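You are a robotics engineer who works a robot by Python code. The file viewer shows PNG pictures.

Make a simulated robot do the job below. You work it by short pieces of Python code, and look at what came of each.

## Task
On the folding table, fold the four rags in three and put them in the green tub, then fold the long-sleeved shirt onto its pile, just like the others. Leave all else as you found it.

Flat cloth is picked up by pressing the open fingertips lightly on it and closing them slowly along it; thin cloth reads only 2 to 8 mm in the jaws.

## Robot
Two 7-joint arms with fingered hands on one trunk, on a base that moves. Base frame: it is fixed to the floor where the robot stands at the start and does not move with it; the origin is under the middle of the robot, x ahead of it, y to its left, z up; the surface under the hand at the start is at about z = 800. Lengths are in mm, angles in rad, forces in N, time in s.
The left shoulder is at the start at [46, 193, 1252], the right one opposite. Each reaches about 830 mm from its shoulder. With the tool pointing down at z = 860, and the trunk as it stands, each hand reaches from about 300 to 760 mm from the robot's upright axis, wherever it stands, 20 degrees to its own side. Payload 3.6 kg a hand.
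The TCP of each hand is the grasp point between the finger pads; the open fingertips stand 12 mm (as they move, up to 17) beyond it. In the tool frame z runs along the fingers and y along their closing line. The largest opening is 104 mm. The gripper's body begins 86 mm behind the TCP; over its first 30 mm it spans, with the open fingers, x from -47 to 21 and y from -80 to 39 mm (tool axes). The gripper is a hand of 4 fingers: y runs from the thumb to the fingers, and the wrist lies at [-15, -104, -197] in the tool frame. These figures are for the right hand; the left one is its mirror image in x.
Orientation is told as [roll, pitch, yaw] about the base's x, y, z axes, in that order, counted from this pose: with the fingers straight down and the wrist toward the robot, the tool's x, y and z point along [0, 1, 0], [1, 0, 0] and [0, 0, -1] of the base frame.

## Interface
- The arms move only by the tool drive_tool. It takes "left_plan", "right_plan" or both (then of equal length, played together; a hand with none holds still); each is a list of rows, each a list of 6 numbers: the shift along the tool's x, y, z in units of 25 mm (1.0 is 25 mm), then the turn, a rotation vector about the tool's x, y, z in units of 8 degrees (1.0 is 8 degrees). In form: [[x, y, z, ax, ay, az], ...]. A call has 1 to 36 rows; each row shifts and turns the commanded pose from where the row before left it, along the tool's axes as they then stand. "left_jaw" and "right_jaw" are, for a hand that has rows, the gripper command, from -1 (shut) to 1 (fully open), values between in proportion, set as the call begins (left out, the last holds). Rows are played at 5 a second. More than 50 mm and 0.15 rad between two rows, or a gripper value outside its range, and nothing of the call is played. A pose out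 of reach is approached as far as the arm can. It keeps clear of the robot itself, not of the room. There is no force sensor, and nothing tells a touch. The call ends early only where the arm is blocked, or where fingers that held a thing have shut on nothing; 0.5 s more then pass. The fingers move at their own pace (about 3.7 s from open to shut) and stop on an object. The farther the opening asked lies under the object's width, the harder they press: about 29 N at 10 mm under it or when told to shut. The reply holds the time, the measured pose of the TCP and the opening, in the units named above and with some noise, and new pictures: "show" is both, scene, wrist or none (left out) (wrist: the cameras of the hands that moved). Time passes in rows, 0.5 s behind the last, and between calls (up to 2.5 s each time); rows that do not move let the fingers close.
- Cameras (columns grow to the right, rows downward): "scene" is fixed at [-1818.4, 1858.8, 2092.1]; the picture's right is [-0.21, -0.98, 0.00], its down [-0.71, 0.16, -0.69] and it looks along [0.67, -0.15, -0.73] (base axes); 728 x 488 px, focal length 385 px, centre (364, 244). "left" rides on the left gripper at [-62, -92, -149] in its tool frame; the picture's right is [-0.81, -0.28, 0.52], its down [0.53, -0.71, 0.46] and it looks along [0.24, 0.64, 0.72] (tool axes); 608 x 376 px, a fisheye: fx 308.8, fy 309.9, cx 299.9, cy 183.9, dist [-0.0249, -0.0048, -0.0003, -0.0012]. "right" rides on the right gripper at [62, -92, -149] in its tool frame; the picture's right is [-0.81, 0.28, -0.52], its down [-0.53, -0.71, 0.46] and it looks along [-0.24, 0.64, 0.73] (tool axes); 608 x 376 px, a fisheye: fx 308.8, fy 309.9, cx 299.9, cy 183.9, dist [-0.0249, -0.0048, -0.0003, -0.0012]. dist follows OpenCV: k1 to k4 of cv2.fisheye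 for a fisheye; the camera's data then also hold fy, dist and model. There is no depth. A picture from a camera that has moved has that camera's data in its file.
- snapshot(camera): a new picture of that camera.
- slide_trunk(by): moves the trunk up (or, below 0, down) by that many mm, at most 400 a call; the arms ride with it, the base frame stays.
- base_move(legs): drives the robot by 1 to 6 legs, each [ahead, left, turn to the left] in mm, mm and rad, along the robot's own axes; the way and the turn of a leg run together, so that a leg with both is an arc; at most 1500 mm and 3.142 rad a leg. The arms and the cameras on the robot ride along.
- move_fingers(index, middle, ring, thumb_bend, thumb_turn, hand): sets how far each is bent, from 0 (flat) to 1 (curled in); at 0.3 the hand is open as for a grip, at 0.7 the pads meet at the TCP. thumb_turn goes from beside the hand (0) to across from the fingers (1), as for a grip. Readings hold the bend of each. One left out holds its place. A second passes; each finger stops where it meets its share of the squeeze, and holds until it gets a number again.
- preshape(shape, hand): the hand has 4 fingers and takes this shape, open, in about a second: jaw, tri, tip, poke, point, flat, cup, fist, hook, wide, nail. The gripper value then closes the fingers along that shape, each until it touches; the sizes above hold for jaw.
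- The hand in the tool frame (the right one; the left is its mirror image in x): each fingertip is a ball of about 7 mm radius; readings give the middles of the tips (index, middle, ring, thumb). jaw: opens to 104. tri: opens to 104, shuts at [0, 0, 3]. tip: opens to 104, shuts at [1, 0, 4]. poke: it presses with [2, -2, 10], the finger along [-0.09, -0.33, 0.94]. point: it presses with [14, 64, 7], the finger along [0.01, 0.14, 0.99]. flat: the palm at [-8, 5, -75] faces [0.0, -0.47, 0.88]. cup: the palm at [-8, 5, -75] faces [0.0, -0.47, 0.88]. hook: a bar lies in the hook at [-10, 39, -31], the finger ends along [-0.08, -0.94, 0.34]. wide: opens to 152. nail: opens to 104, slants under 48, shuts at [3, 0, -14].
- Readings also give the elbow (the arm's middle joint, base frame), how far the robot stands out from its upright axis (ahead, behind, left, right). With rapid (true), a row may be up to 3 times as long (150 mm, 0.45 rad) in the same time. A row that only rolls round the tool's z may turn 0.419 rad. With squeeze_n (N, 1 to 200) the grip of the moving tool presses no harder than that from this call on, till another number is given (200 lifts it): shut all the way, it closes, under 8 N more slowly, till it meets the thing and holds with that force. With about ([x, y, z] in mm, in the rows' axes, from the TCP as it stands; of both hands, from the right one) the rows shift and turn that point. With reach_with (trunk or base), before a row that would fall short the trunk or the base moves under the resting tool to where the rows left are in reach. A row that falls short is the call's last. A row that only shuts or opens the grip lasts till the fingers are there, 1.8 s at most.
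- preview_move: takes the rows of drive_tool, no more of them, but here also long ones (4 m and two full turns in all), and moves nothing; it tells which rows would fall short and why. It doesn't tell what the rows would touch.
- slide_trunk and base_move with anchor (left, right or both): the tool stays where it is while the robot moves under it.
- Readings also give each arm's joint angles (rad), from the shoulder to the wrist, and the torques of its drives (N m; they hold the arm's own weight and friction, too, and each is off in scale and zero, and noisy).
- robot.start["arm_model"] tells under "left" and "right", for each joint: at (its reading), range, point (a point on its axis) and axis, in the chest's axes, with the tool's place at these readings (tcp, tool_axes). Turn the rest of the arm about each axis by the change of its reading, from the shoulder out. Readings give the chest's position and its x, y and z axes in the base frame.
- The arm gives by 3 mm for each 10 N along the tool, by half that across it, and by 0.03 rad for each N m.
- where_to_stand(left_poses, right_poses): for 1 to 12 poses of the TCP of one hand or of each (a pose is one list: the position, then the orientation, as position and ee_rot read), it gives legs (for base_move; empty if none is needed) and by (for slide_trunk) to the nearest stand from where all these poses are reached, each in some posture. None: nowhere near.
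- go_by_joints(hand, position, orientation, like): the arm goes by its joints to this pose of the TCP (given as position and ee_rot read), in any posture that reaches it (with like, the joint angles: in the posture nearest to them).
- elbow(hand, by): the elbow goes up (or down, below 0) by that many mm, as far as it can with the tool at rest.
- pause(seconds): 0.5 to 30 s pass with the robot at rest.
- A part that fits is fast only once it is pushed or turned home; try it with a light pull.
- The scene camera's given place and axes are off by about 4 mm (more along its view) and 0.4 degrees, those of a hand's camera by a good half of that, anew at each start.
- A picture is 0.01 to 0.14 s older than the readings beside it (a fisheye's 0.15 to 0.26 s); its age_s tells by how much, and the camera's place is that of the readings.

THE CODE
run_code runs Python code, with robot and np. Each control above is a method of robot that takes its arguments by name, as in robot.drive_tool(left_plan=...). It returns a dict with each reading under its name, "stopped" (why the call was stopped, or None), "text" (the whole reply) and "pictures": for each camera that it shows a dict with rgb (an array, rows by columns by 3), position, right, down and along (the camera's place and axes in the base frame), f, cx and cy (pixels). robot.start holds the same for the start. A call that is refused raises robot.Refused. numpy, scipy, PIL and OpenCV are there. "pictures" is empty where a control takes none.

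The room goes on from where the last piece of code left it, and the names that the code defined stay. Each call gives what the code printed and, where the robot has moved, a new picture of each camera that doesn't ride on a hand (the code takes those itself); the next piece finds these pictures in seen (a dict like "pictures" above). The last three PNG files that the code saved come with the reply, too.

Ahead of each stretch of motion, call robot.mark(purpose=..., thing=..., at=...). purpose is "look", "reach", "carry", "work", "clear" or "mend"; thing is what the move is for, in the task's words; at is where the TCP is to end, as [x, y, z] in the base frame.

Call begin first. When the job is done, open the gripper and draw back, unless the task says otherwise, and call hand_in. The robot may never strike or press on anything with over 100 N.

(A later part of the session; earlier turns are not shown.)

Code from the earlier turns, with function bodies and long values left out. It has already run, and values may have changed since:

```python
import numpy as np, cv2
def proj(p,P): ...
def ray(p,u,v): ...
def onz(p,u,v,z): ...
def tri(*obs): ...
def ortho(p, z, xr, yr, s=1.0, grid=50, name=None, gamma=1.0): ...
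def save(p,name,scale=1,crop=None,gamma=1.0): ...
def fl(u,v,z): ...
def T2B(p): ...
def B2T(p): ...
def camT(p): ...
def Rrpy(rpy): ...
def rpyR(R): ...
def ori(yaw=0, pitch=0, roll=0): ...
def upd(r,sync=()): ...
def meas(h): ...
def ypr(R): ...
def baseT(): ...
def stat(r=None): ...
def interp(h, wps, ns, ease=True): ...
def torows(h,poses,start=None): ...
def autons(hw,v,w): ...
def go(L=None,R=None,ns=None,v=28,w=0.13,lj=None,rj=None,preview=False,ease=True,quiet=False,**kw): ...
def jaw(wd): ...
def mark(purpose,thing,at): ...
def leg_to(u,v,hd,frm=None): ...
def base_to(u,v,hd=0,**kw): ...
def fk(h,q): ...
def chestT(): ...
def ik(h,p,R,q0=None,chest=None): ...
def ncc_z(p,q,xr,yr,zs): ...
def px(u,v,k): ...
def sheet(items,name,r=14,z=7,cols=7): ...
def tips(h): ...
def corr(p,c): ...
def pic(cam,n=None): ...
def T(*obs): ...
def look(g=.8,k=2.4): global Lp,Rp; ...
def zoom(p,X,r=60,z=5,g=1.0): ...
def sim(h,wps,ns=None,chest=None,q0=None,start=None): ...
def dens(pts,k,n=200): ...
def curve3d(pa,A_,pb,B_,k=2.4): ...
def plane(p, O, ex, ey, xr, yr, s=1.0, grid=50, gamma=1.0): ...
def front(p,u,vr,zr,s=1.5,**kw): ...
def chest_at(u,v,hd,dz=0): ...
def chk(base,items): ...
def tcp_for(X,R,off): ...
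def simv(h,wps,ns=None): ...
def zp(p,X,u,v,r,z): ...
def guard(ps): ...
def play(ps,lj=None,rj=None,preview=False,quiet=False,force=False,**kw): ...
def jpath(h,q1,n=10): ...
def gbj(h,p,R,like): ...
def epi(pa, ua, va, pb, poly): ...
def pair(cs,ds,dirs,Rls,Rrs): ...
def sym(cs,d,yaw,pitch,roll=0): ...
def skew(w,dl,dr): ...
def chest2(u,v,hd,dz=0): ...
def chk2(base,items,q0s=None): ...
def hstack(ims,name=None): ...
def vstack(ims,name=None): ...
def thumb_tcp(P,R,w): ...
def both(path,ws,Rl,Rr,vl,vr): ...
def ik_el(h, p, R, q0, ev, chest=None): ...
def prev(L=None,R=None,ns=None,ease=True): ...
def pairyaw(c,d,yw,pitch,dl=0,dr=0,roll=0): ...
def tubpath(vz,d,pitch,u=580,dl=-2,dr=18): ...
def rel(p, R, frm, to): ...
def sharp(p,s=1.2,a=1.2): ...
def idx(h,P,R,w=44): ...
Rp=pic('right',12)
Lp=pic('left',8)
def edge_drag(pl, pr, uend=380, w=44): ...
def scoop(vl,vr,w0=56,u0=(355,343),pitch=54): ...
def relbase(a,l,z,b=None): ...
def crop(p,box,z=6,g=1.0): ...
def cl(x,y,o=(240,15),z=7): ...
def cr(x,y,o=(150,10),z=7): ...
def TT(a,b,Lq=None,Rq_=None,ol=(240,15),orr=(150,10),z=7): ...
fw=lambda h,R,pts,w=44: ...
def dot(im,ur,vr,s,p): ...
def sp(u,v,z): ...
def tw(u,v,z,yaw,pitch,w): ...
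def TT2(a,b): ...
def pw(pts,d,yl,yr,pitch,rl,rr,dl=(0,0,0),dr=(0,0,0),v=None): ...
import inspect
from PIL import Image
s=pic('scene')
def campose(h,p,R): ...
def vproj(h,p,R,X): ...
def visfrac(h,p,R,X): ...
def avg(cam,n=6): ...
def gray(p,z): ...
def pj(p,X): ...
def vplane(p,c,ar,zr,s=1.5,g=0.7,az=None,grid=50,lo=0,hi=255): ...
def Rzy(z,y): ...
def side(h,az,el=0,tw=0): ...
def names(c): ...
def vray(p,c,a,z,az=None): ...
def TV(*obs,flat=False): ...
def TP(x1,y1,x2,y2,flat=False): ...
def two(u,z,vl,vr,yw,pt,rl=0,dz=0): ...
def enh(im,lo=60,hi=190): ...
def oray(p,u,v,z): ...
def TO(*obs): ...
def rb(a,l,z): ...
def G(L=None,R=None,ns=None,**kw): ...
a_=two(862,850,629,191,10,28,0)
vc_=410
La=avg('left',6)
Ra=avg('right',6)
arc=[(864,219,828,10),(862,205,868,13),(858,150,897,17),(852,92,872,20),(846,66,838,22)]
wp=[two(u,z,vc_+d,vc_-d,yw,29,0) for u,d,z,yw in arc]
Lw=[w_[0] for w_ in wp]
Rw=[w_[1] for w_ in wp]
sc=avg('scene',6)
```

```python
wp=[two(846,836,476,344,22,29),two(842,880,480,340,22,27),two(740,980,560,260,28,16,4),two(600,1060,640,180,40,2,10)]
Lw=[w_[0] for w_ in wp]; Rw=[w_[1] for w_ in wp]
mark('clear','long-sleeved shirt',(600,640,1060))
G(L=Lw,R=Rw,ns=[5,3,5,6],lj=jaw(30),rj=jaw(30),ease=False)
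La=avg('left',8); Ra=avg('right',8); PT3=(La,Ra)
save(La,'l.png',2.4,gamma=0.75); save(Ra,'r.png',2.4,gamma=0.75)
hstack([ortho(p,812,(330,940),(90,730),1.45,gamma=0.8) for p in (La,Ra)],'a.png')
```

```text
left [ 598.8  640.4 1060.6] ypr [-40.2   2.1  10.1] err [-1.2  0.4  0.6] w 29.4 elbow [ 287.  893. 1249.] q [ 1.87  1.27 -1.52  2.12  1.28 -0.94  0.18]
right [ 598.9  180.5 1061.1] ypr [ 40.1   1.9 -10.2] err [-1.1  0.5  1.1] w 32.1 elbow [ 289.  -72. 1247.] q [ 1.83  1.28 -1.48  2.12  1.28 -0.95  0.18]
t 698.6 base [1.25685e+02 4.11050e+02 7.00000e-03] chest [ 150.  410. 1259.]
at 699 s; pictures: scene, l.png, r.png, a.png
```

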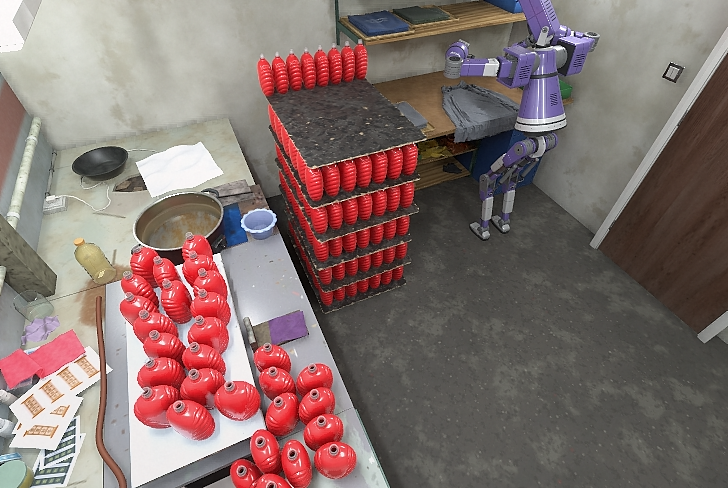

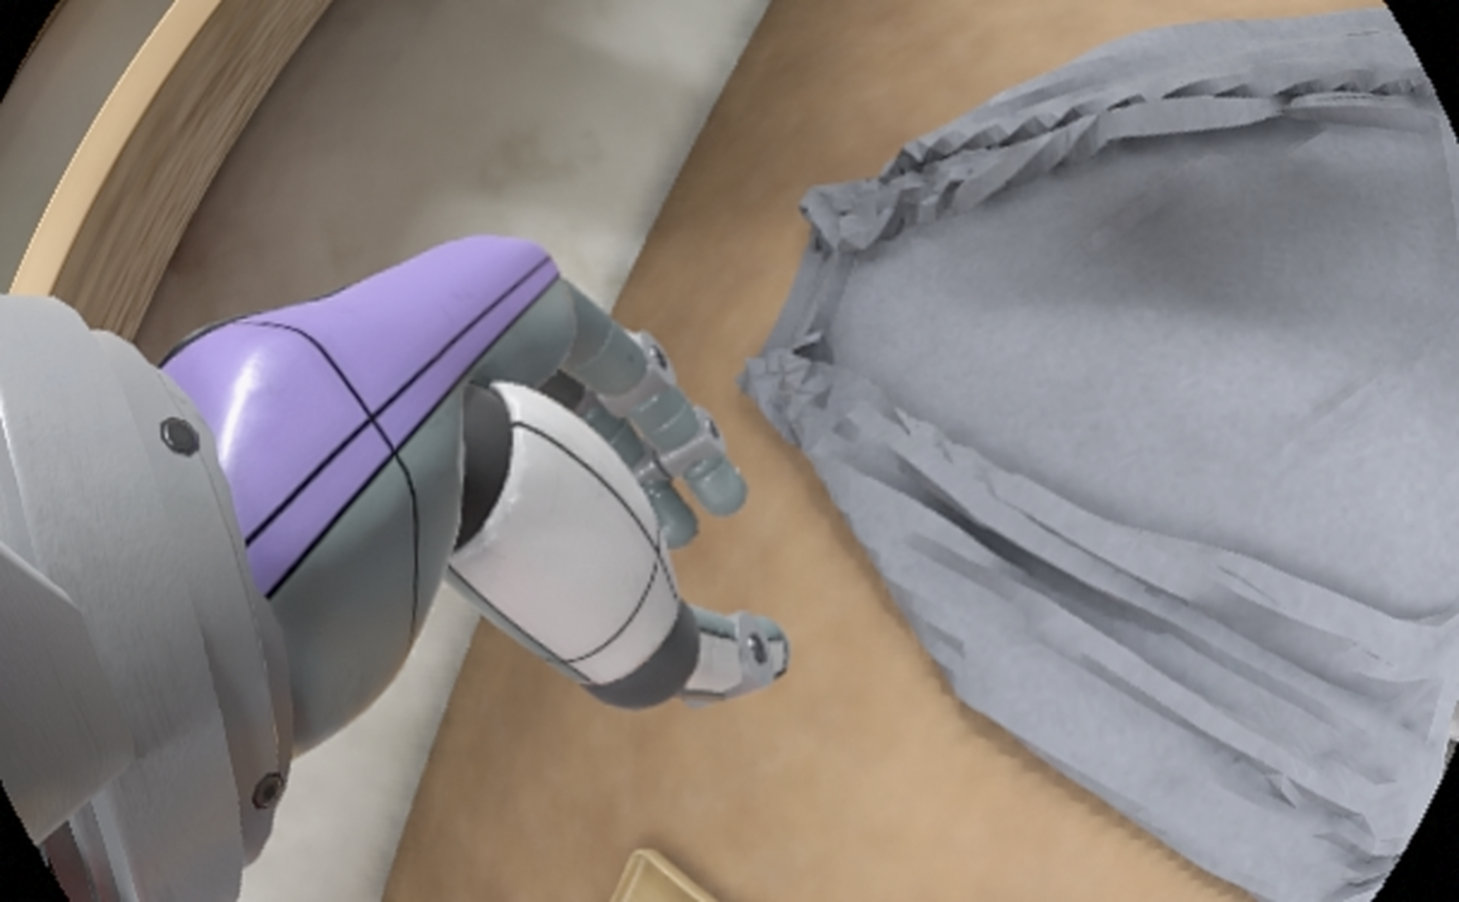

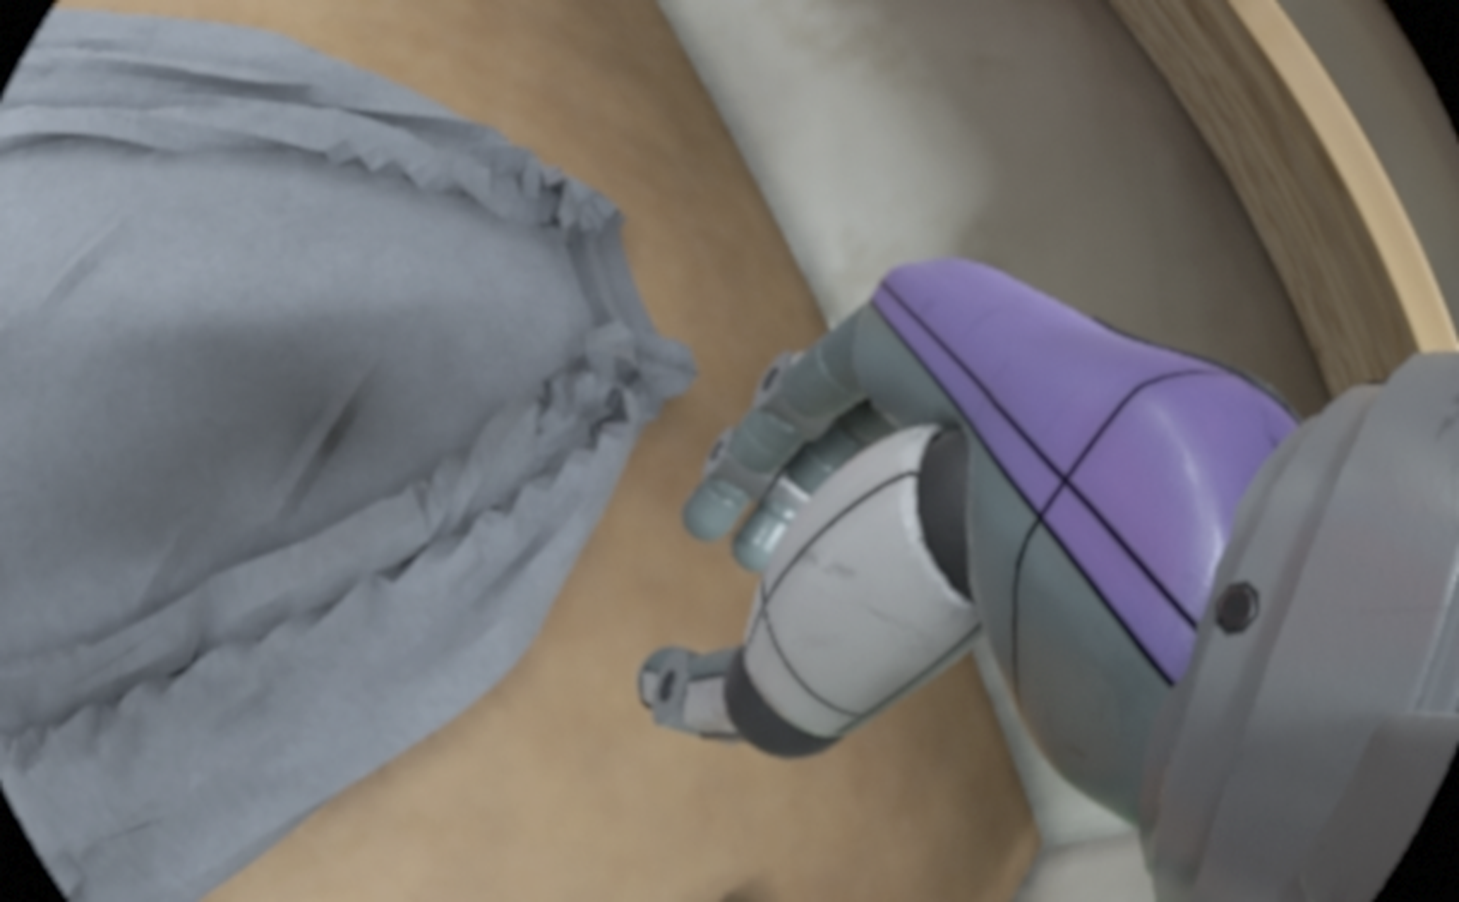

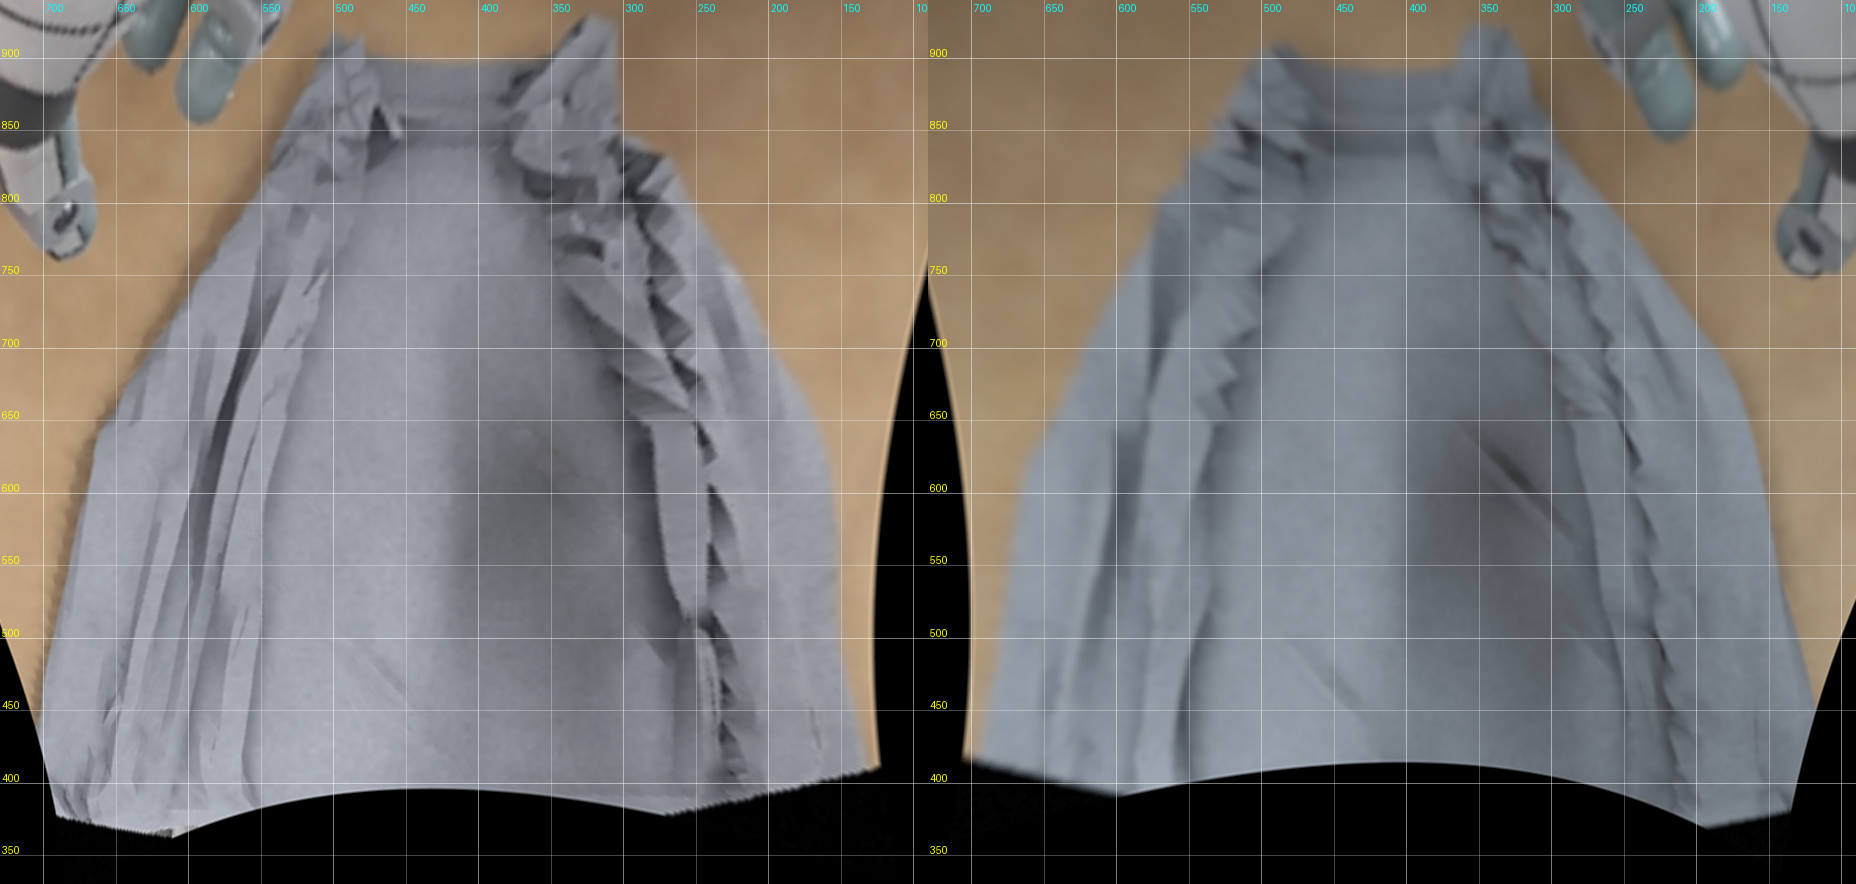

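```python
mark('reach','long-sleeved shirt',(430,640,1060))
base_to(-50,410,0); stat()
La=avg('left',8); Ra=avg('right',8); PT4=(La,Ra); sc=avg('scene',8)
save(La,'l.png',2.4,gamma=0.75); save(Ra,'r.png',2.4,gamma=0.75)
ims=[np.array(vplane(p,(372,410),(-350,350),(620,880),2.0,0.85,az=0,lo=10,hi=200)) for p in (La,Ra,sc)]
Image.fromarray(np.vstack(ims)).save('a.png')
```

```text
left [ 428.8  635.6 1060.4] ypr [-40.7   2.   10. ] err [0. 0. 0.] w 29.4 elbow [ 120.  891. 1249.] q [ 1.87  1.27 -1.52  2.11  1.28 -0.94  0.18]
right [ 424.4  176.  1060.5] ypr [ 39.5   1.8 -10.1] err [0. 0. 0.] w 32.1 elbow [ 111.  -73. 1247.] q [ 1.83  1.27 -1.48  2.12  1.28 -0.95  0.18]
t 700.6 base [-5.05830e+01  4.09216e+02 -2.00000e-03] chest [ -23.  410. 1259.]
left [ 428.8  635.6 1060.4] ypr [-40.7   2.   10. ] err [0. 0. 0.] w 29.4 elbow [ 120.  891. 1249.] q [ 1.87  1.27 -1.52  2.11  1.28 -0.94  0.18]
right [ 424.4  176.  1060.5] ypr [ 39.5   1.8 -10.1] err [0. 0. 0.] w 32.1 elbow [ 111.  -73. 1247.] q [ 1.83  1.27 -1.48  2.12  1.28 -0.95  0.18]
t 700.6 base [-5.05830e+01  4.09216e+02 -2.00000e-03] chest [ -23.  410. 1259.]
at 701 s; pictures: scene, l.png, r.png, a.png
```

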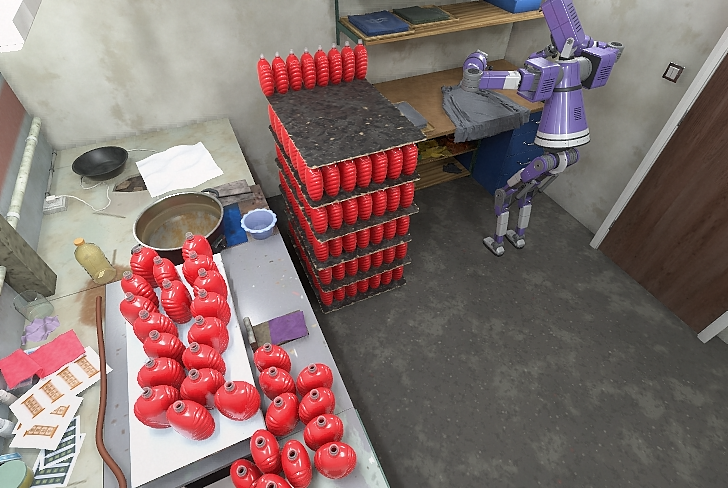

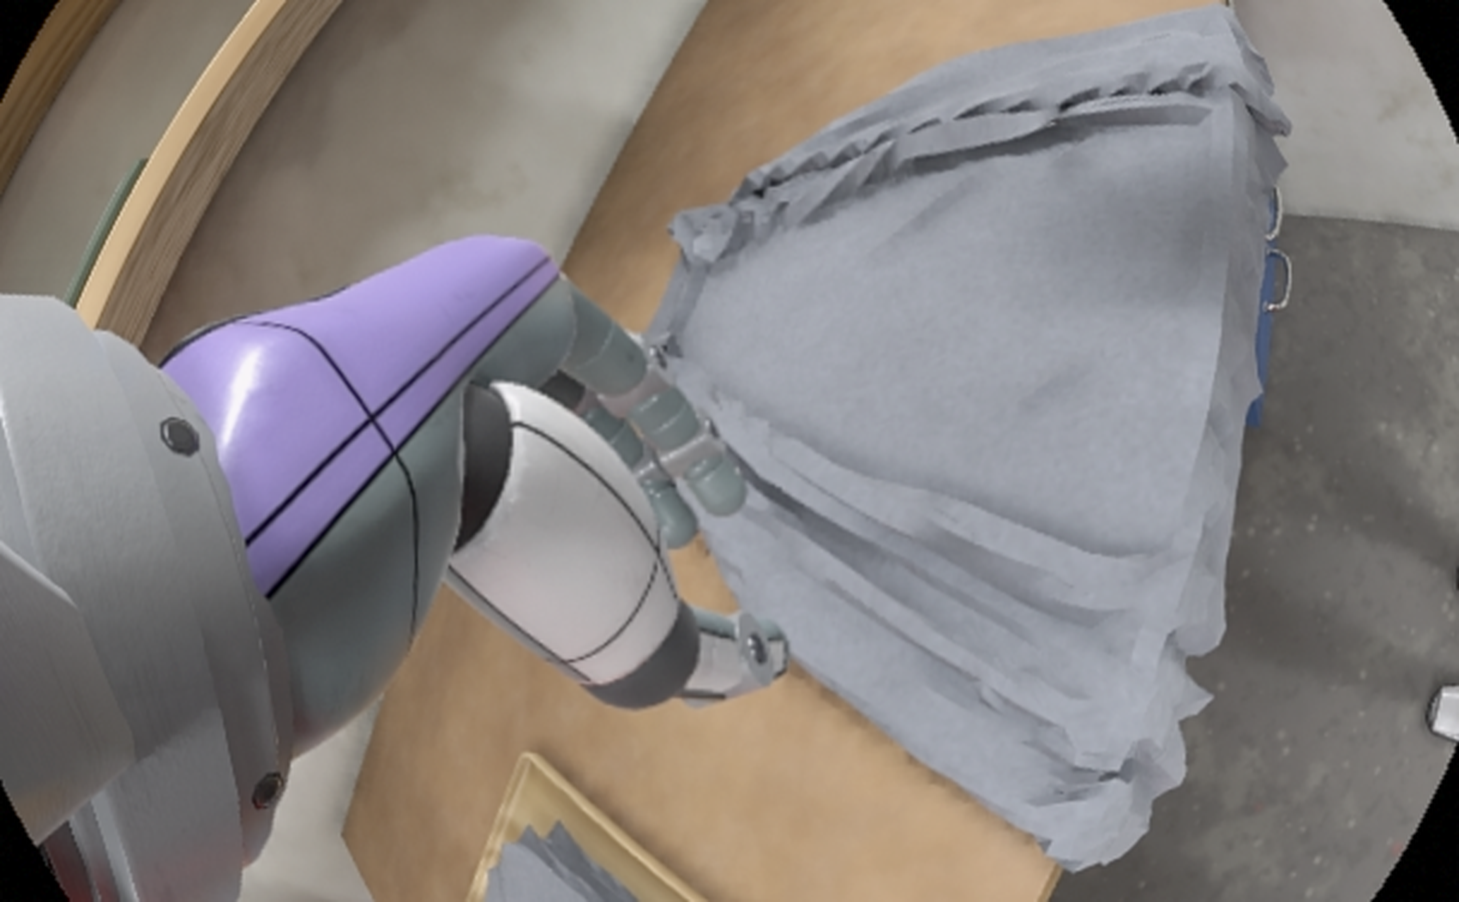

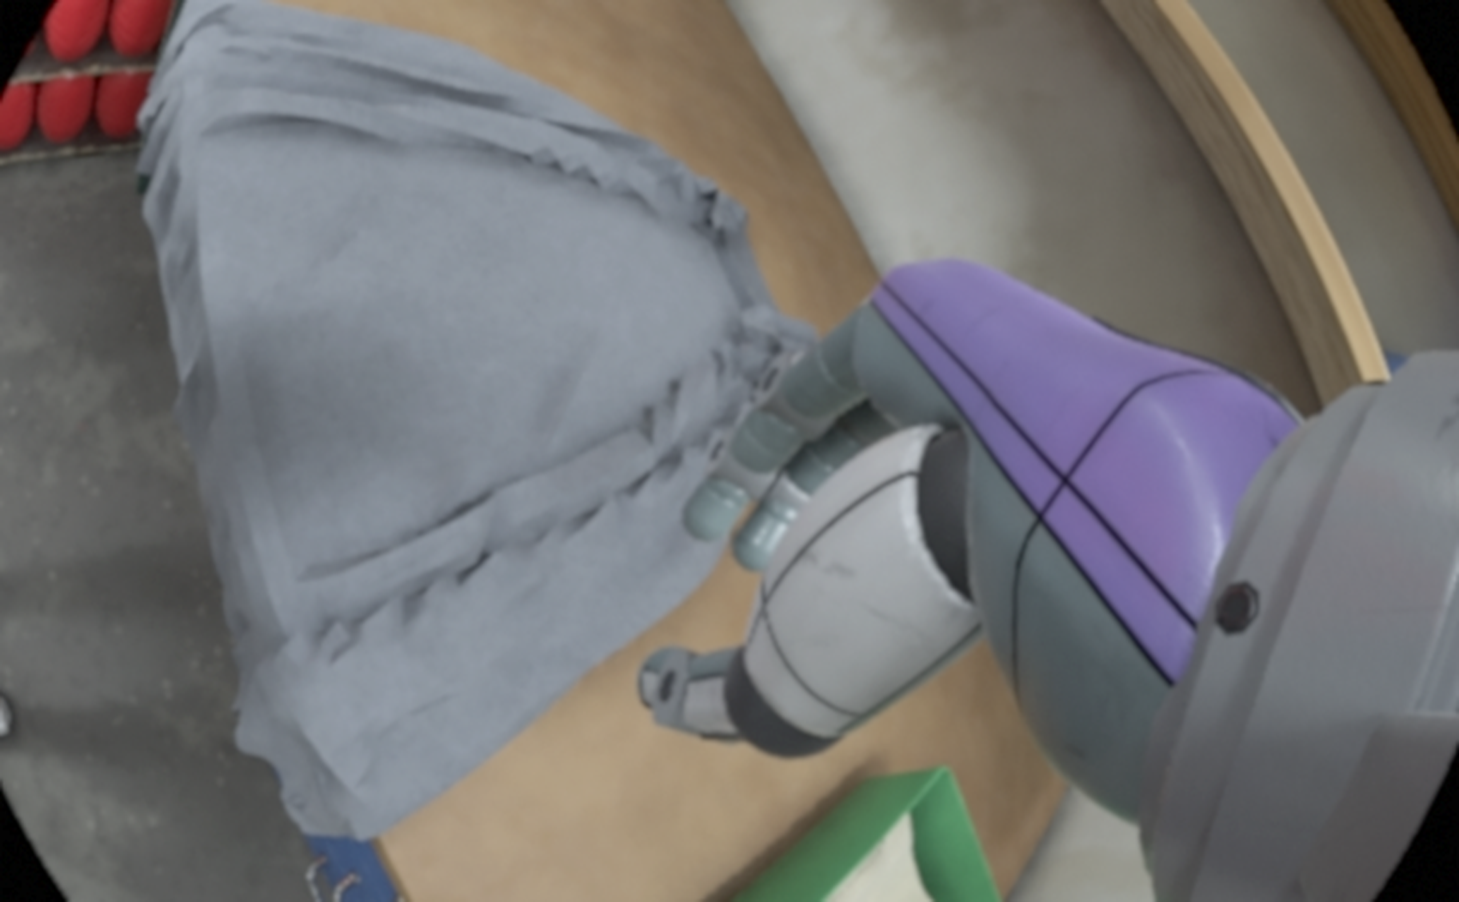

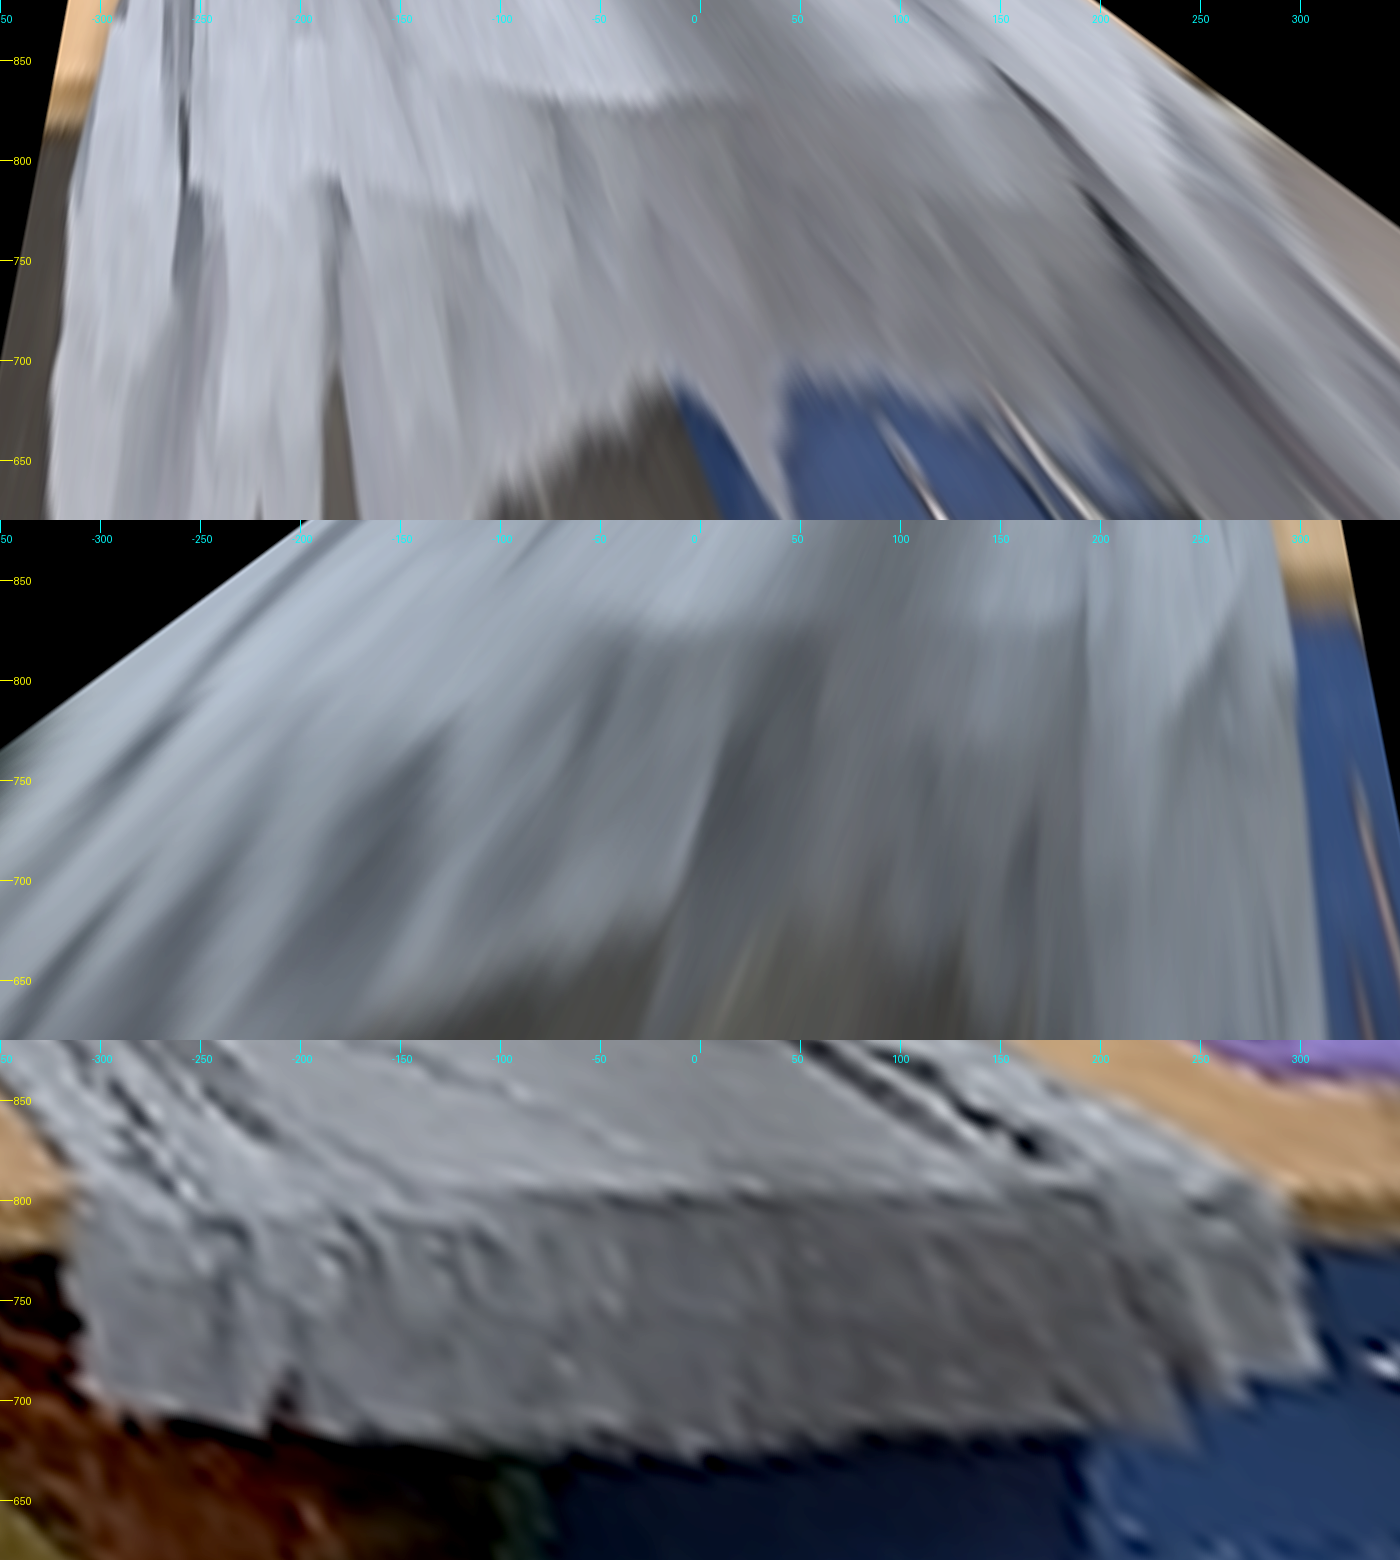

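```python
La,Ra=PT4
hstack([Image.fromarray(enh(ortho(p,812,(350,800),(500,740),2.2,gamma=1.0),70,200)) for p in (PT3[0],La,PT3[1])],'a.png')
for bs in [(20,510,10,0),(30,500,15,0)]:
    chk2(bs,[('left',(425,685,814),ori(-60,0,0)),('right',(635,642,814),ori(65,0,0)),('left',(425,540,960),ori(-55,8,0)),('right',(635,500,960),ori(55,8,0)),('left',(420,400,840),ori(-50,5,0)),('right',(635,350,840),ori(50,5,0))])
```

```text
base (20, 510, 10, 0)
   left (425, 685, 814) [-60.  -0.   0.] err 0.0 q [ 1.41  0.85 -1.7   1.73  1.4  -0.53 -0.41] elb [ 192.  955. 1141.] wr [402. 754. 967.]
   right (635, 642, 814) [65. -0.  0.] err 0.0 q [ 1.42 -0.02 -1.28  0.41  1.58 -0.73 -0.81] elb [ 369.  410. 1116.] wr [618. 571. 967.]
   left (425, 540, 960) [-55.   8.  -0.] err 0.0 q [ 1.45  0.67 -1.44  2.09  0.94 -0.86  0.35] elb [ 238.  917. 1140.] wr [ 385.  624. 1102.]
   right (635, 500, 960) [55.  8.  0.] err 0.0 q [ 1.43  0.7  -1.18  1.44  1.34 -0.81 -0.18] elb [ 358.  190. 1146.] wr [ 595.  416. 1102.]
   left (420, 400, 840) [-50.   5.   0.] err 0.0 q [ 1.19  0.18 -1.53  1.69  0.49 -0.92  0.58] elb [ 262.  776. 1049.] wr [377. 474. 987.]
   right (635, 350, 840) [50.  5.  0.] err 0.0 q [ 1.17  0.84 -1.08  1.2   1.59 -0.68 -0.66] elb [ 310.  147. 1110.] wr [592. 276. 987.]
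base (30, 500, 15, 0)
   left (425, 685, 814) [-60.  -0.   0.] err 0.0 q [ 1.4   0.78 -1.67  1.69  1.44 -0.58 -0.49] elb [ 179.  945. 1132.] wr [402. 754. 967.]
   right (635, 642, 814) [65. -0.  0.] err 0.0 q [ 1.41  0.21 -1.41  0.76  1.5  -0.66 -0.49] elb [ 401.  361. 1110.] wr [618. 571. 967.]
   left (425, 540, 960) [-55.   8.  -0.] err 0.0 q [ 1.44  0.6  -1.43  2.07  0.98 -0.87  0.27] elb [ 224.  910. 1133.] wr [ 385.  624. 1102.]
   right (635, 500, 960) [55.  8.  0.] err 0.0 q [ 1.47  0.86 -1.3   1.57  1.31 -0.73 -0.03] elb [ 380.  169. 1166.] wr [ 595.  416. 1102.]
   left (420, 400, 840) [-50.   5.   0.] err 0.0 q [ 1.17  0.14 -1.53  1.68  0.51 -0.92  0.51] elb [ 247.  771. 1043.] wr [377. 474. 987.]
   right (635, 350, 840) [50.  5.  0.] err 0.0 q [ 1.17  1.01 -1.21  1.35  1.64 -0.54 -0.54] elb [ 330.  123. 1134.] wr [592. 276. 987.]
at 701 s; pictures: a.png
```

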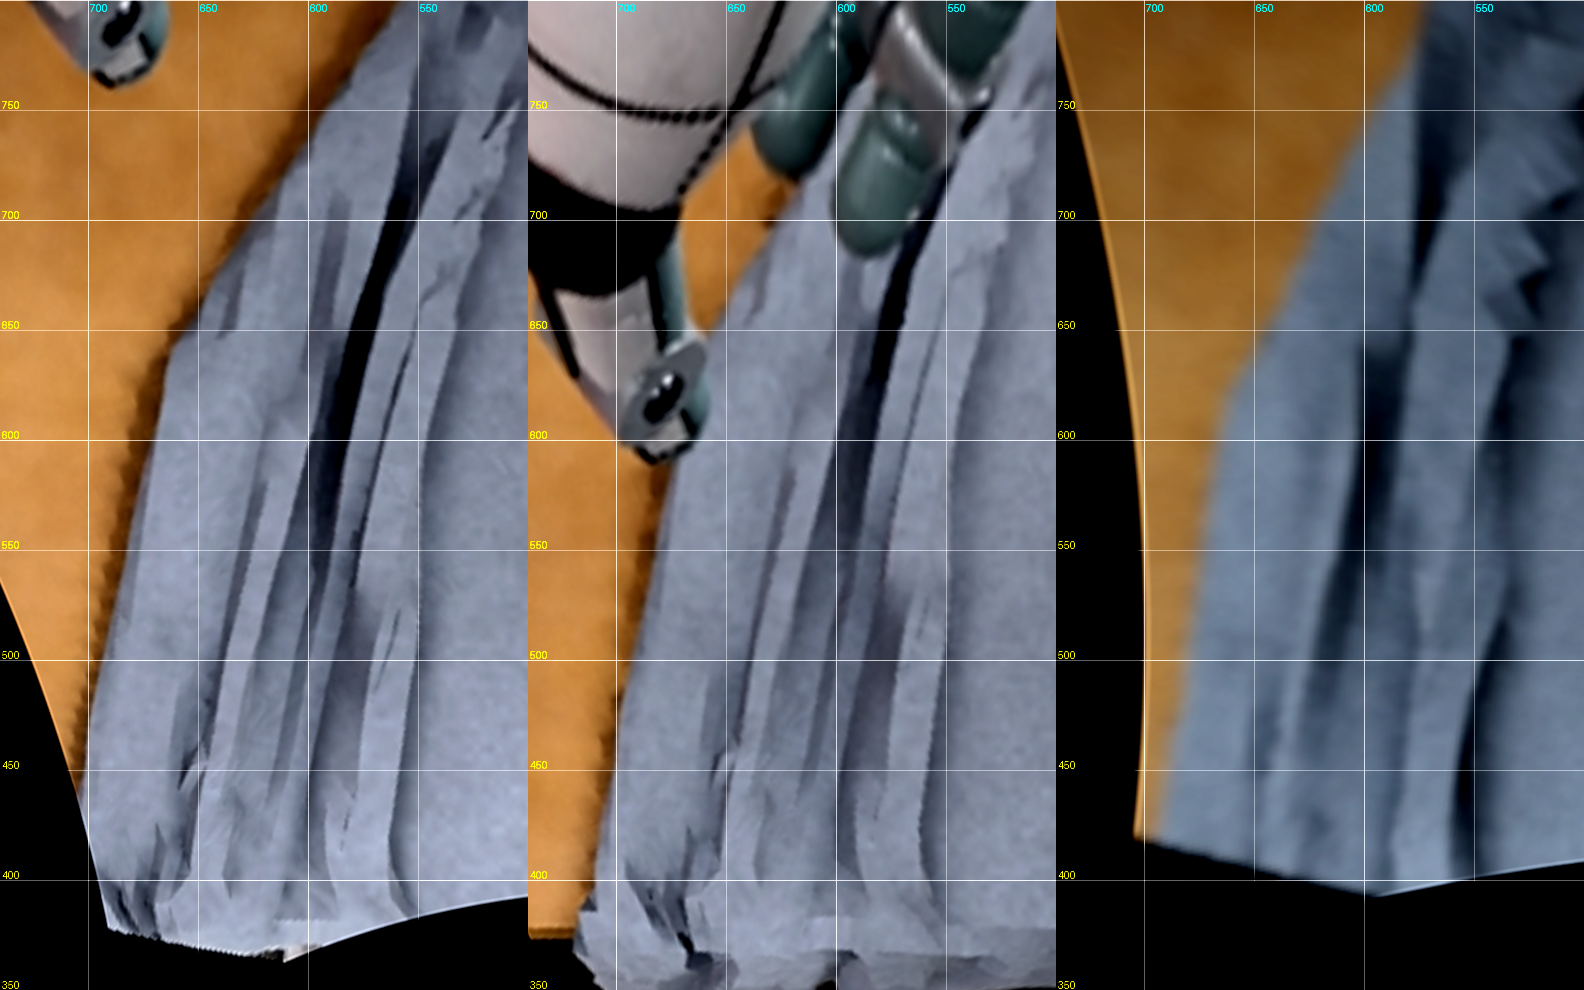

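```python
import time
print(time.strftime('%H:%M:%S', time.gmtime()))
stat()
Lp,Rp=look()
save(Lp,'L.png',2.0); save(Rp,'R.png',2.0)
import inspect
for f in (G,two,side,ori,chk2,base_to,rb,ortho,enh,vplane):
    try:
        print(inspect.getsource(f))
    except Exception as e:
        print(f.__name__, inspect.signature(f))
```

```text
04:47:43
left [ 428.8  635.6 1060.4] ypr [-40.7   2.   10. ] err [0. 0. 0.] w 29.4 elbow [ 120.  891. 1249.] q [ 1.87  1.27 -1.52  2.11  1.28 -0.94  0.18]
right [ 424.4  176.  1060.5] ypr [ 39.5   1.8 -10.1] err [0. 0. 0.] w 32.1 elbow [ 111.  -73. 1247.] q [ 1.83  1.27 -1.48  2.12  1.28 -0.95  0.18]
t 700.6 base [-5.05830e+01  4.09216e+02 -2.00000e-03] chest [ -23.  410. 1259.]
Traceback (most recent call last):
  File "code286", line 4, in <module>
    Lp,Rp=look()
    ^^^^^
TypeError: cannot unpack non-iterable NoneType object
at 701 s; pictures: l.png, r.png
```

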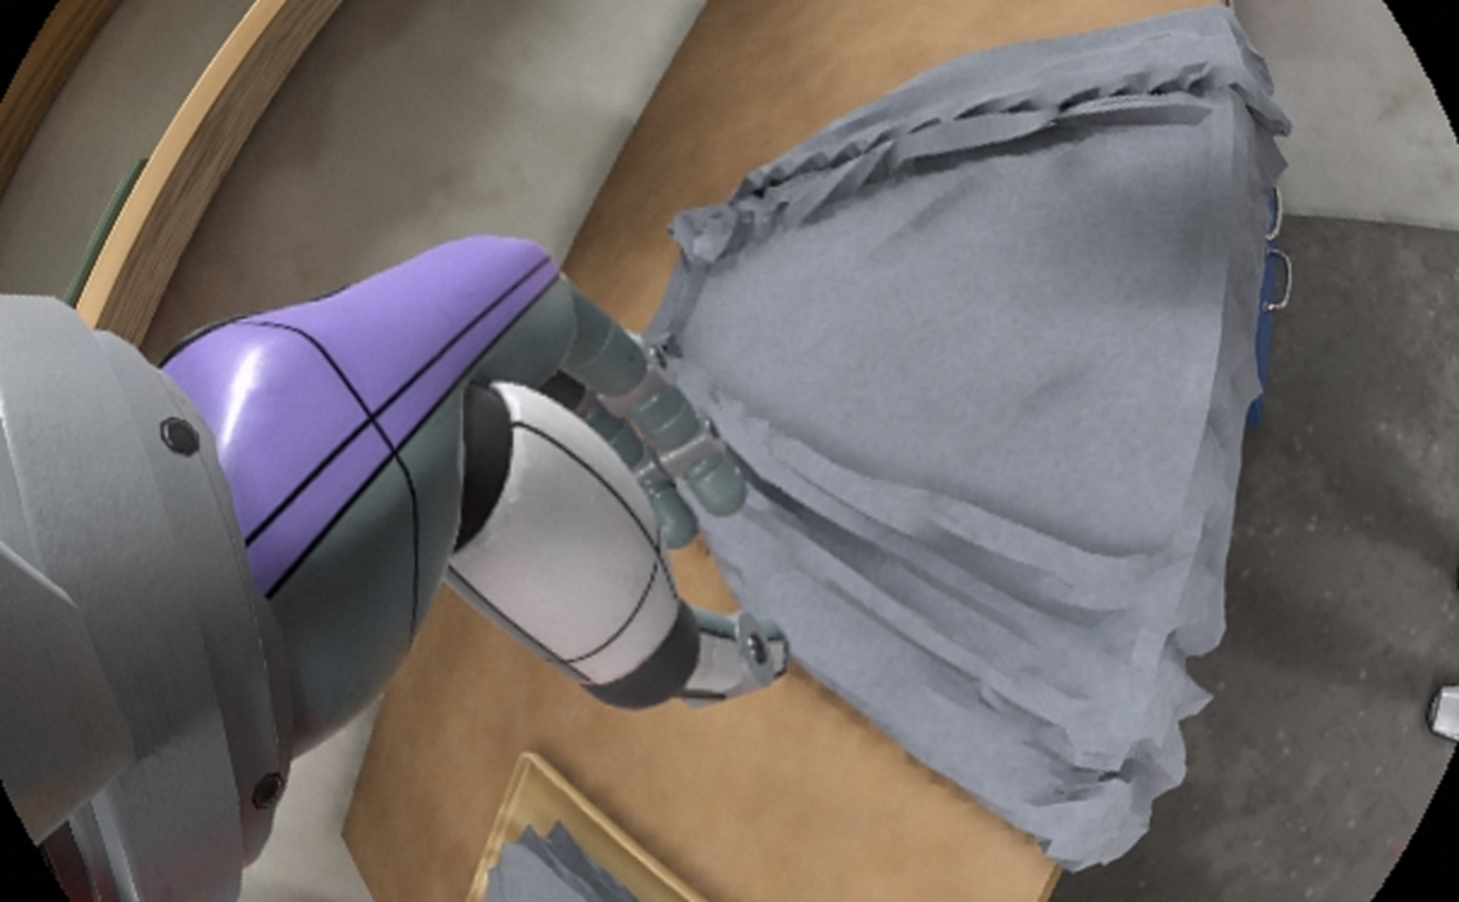

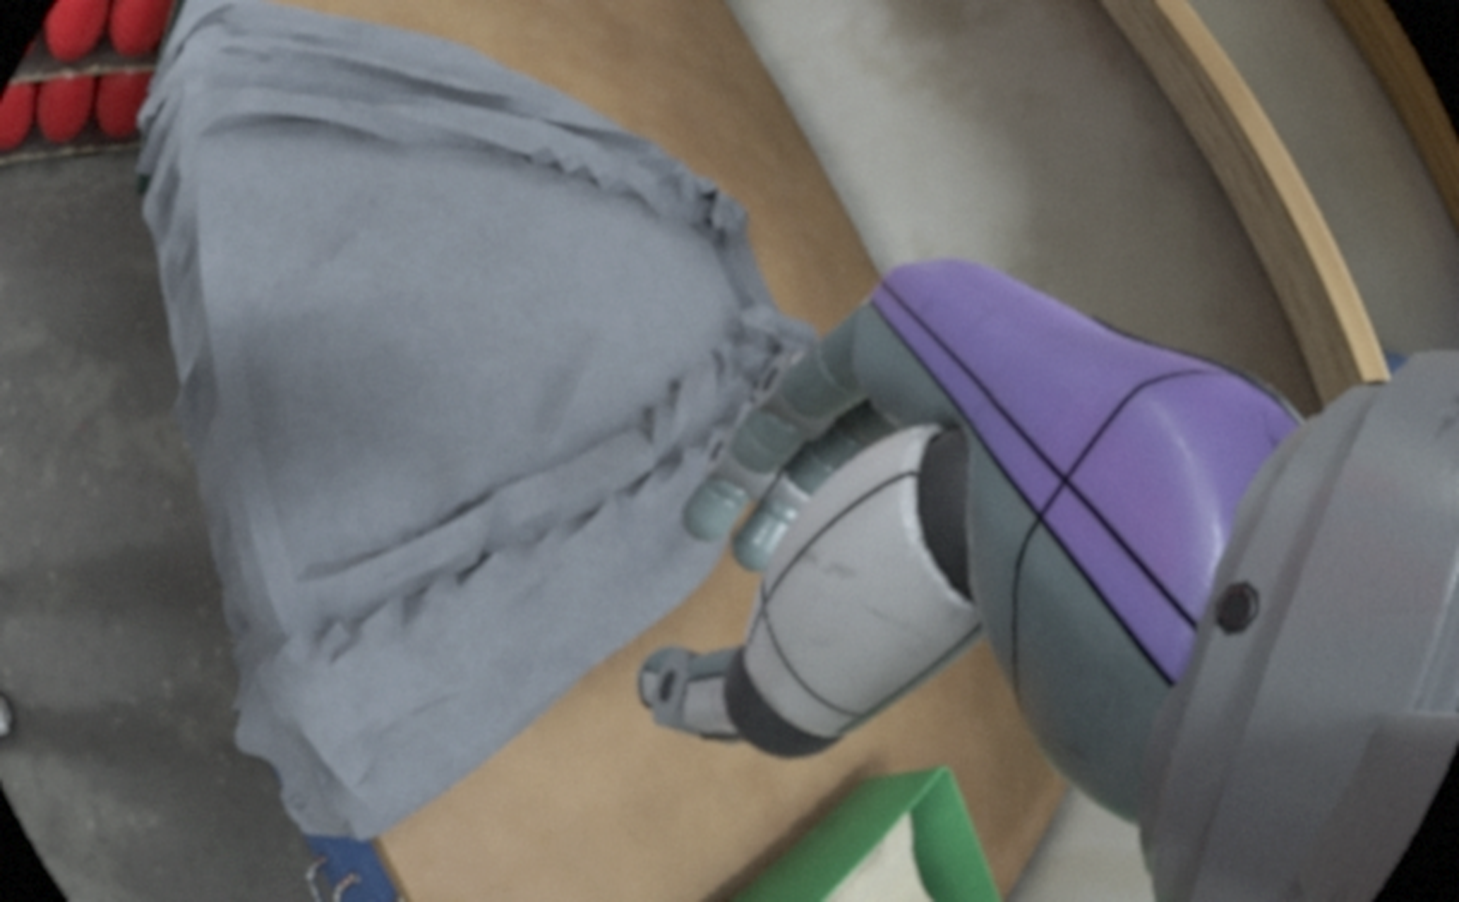

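```python
import inspect
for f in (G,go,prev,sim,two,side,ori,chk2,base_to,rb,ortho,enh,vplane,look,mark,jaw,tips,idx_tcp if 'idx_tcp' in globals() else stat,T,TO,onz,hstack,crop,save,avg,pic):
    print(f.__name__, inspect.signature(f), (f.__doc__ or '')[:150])
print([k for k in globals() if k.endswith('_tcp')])
a=ortho(Lp,812,(330,950),(60,780),1.2); b=ortho(Rp,812,(330,950),(60,780),1.2)
print(type(a), getattr(a,'size',None), getattr(a,'shape',None))
```

```text
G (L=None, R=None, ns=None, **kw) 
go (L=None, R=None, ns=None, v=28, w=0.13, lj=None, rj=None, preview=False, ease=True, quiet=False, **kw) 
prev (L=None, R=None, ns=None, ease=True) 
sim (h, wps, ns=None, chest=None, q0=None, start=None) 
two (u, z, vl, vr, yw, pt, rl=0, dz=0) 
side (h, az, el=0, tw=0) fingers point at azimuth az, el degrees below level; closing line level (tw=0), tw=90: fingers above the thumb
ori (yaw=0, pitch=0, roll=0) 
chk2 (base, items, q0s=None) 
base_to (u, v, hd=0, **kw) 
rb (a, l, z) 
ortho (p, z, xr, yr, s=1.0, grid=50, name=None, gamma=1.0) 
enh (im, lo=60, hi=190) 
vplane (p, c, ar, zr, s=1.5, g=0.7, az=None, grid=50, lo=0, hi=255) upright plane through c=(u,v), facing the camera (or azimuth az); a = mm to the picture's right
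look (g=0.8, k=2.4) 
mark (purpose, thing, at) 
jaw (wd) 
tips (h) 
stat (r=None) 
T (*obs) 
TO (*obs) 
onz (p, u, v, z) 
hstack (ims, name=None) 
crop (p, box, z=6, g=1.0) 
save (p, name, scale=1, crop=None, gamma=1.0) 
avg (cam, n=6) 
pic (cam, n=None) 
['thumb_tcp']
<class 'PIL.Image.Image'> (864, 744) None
at 701 s; pictures: none, as the robot has not moved
```

```python
a=enh(ortho(Lp,812,(330,950),(60,780),1.2),50,200); b=enh(ortho(Rp,812,(330,950),(60,780),1.2),50,200)
hstack([a,b],'o.png')
try:
    a=enh(ortho(PT3[0],812,(330,950),(60,780),1.2),50,200); b=enh(ortho(PT3[1],812,(330,950),(60,780),1.2),50,200)
    hstack([a,b],'o3.png')
except Exception as e: print(e, type(PT3))
s=pic('scene'); save(s,'s.png',2.0)
```

```text
Traceback (most recent call last):
  File "code288", line 2, in <module>
    hstack([a,b],'o.png')
    ~~~~~~^^^^^^^^^^^^^^^
  File "code111", line 2, in hstack
    I=Image.new('RGB',(sum(i.width for i in ims),max(i.height for i in ims))); x=0
                       ~~~^^^^^^^^^^^^^^^^^^^^^^
  File "code111", line 2, in <genexpr>
    I=Image.new('RGB',(sum(i.width for i in ims),max(i.height for i in ims))); x=0
                           ^^^^^^^
AttributeError: 'numpy.ndarray' object has no attribute 'width'
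at 701 s; pictures: none, as the robot has not moved
```

```python
from PIL import Image
def EI(im,lo=50,hi=200):
    x=enh(im,lo,hi)
    return Image.fromarray(np.asarray(x).astype(np.uint8)) if not hasattr(x,'width') else x
def O2(P,z=812,ur=(330,950),vr=(60,780),s=1.2,name='o.png',lo=50,hi=200):
    hstack([EI(ortho(p,z,ur,vr,s),lo,hi) for p in P],name)
O2((Lp,Rp))
try: O2(PT3,name='o3.png')
except Exception as e: print(e, type(PT3))
s=pic('scene'); save(s,'s.png',2.0)
```

```text
at 701 s; pictures: o.png, o3.png, s.png
```

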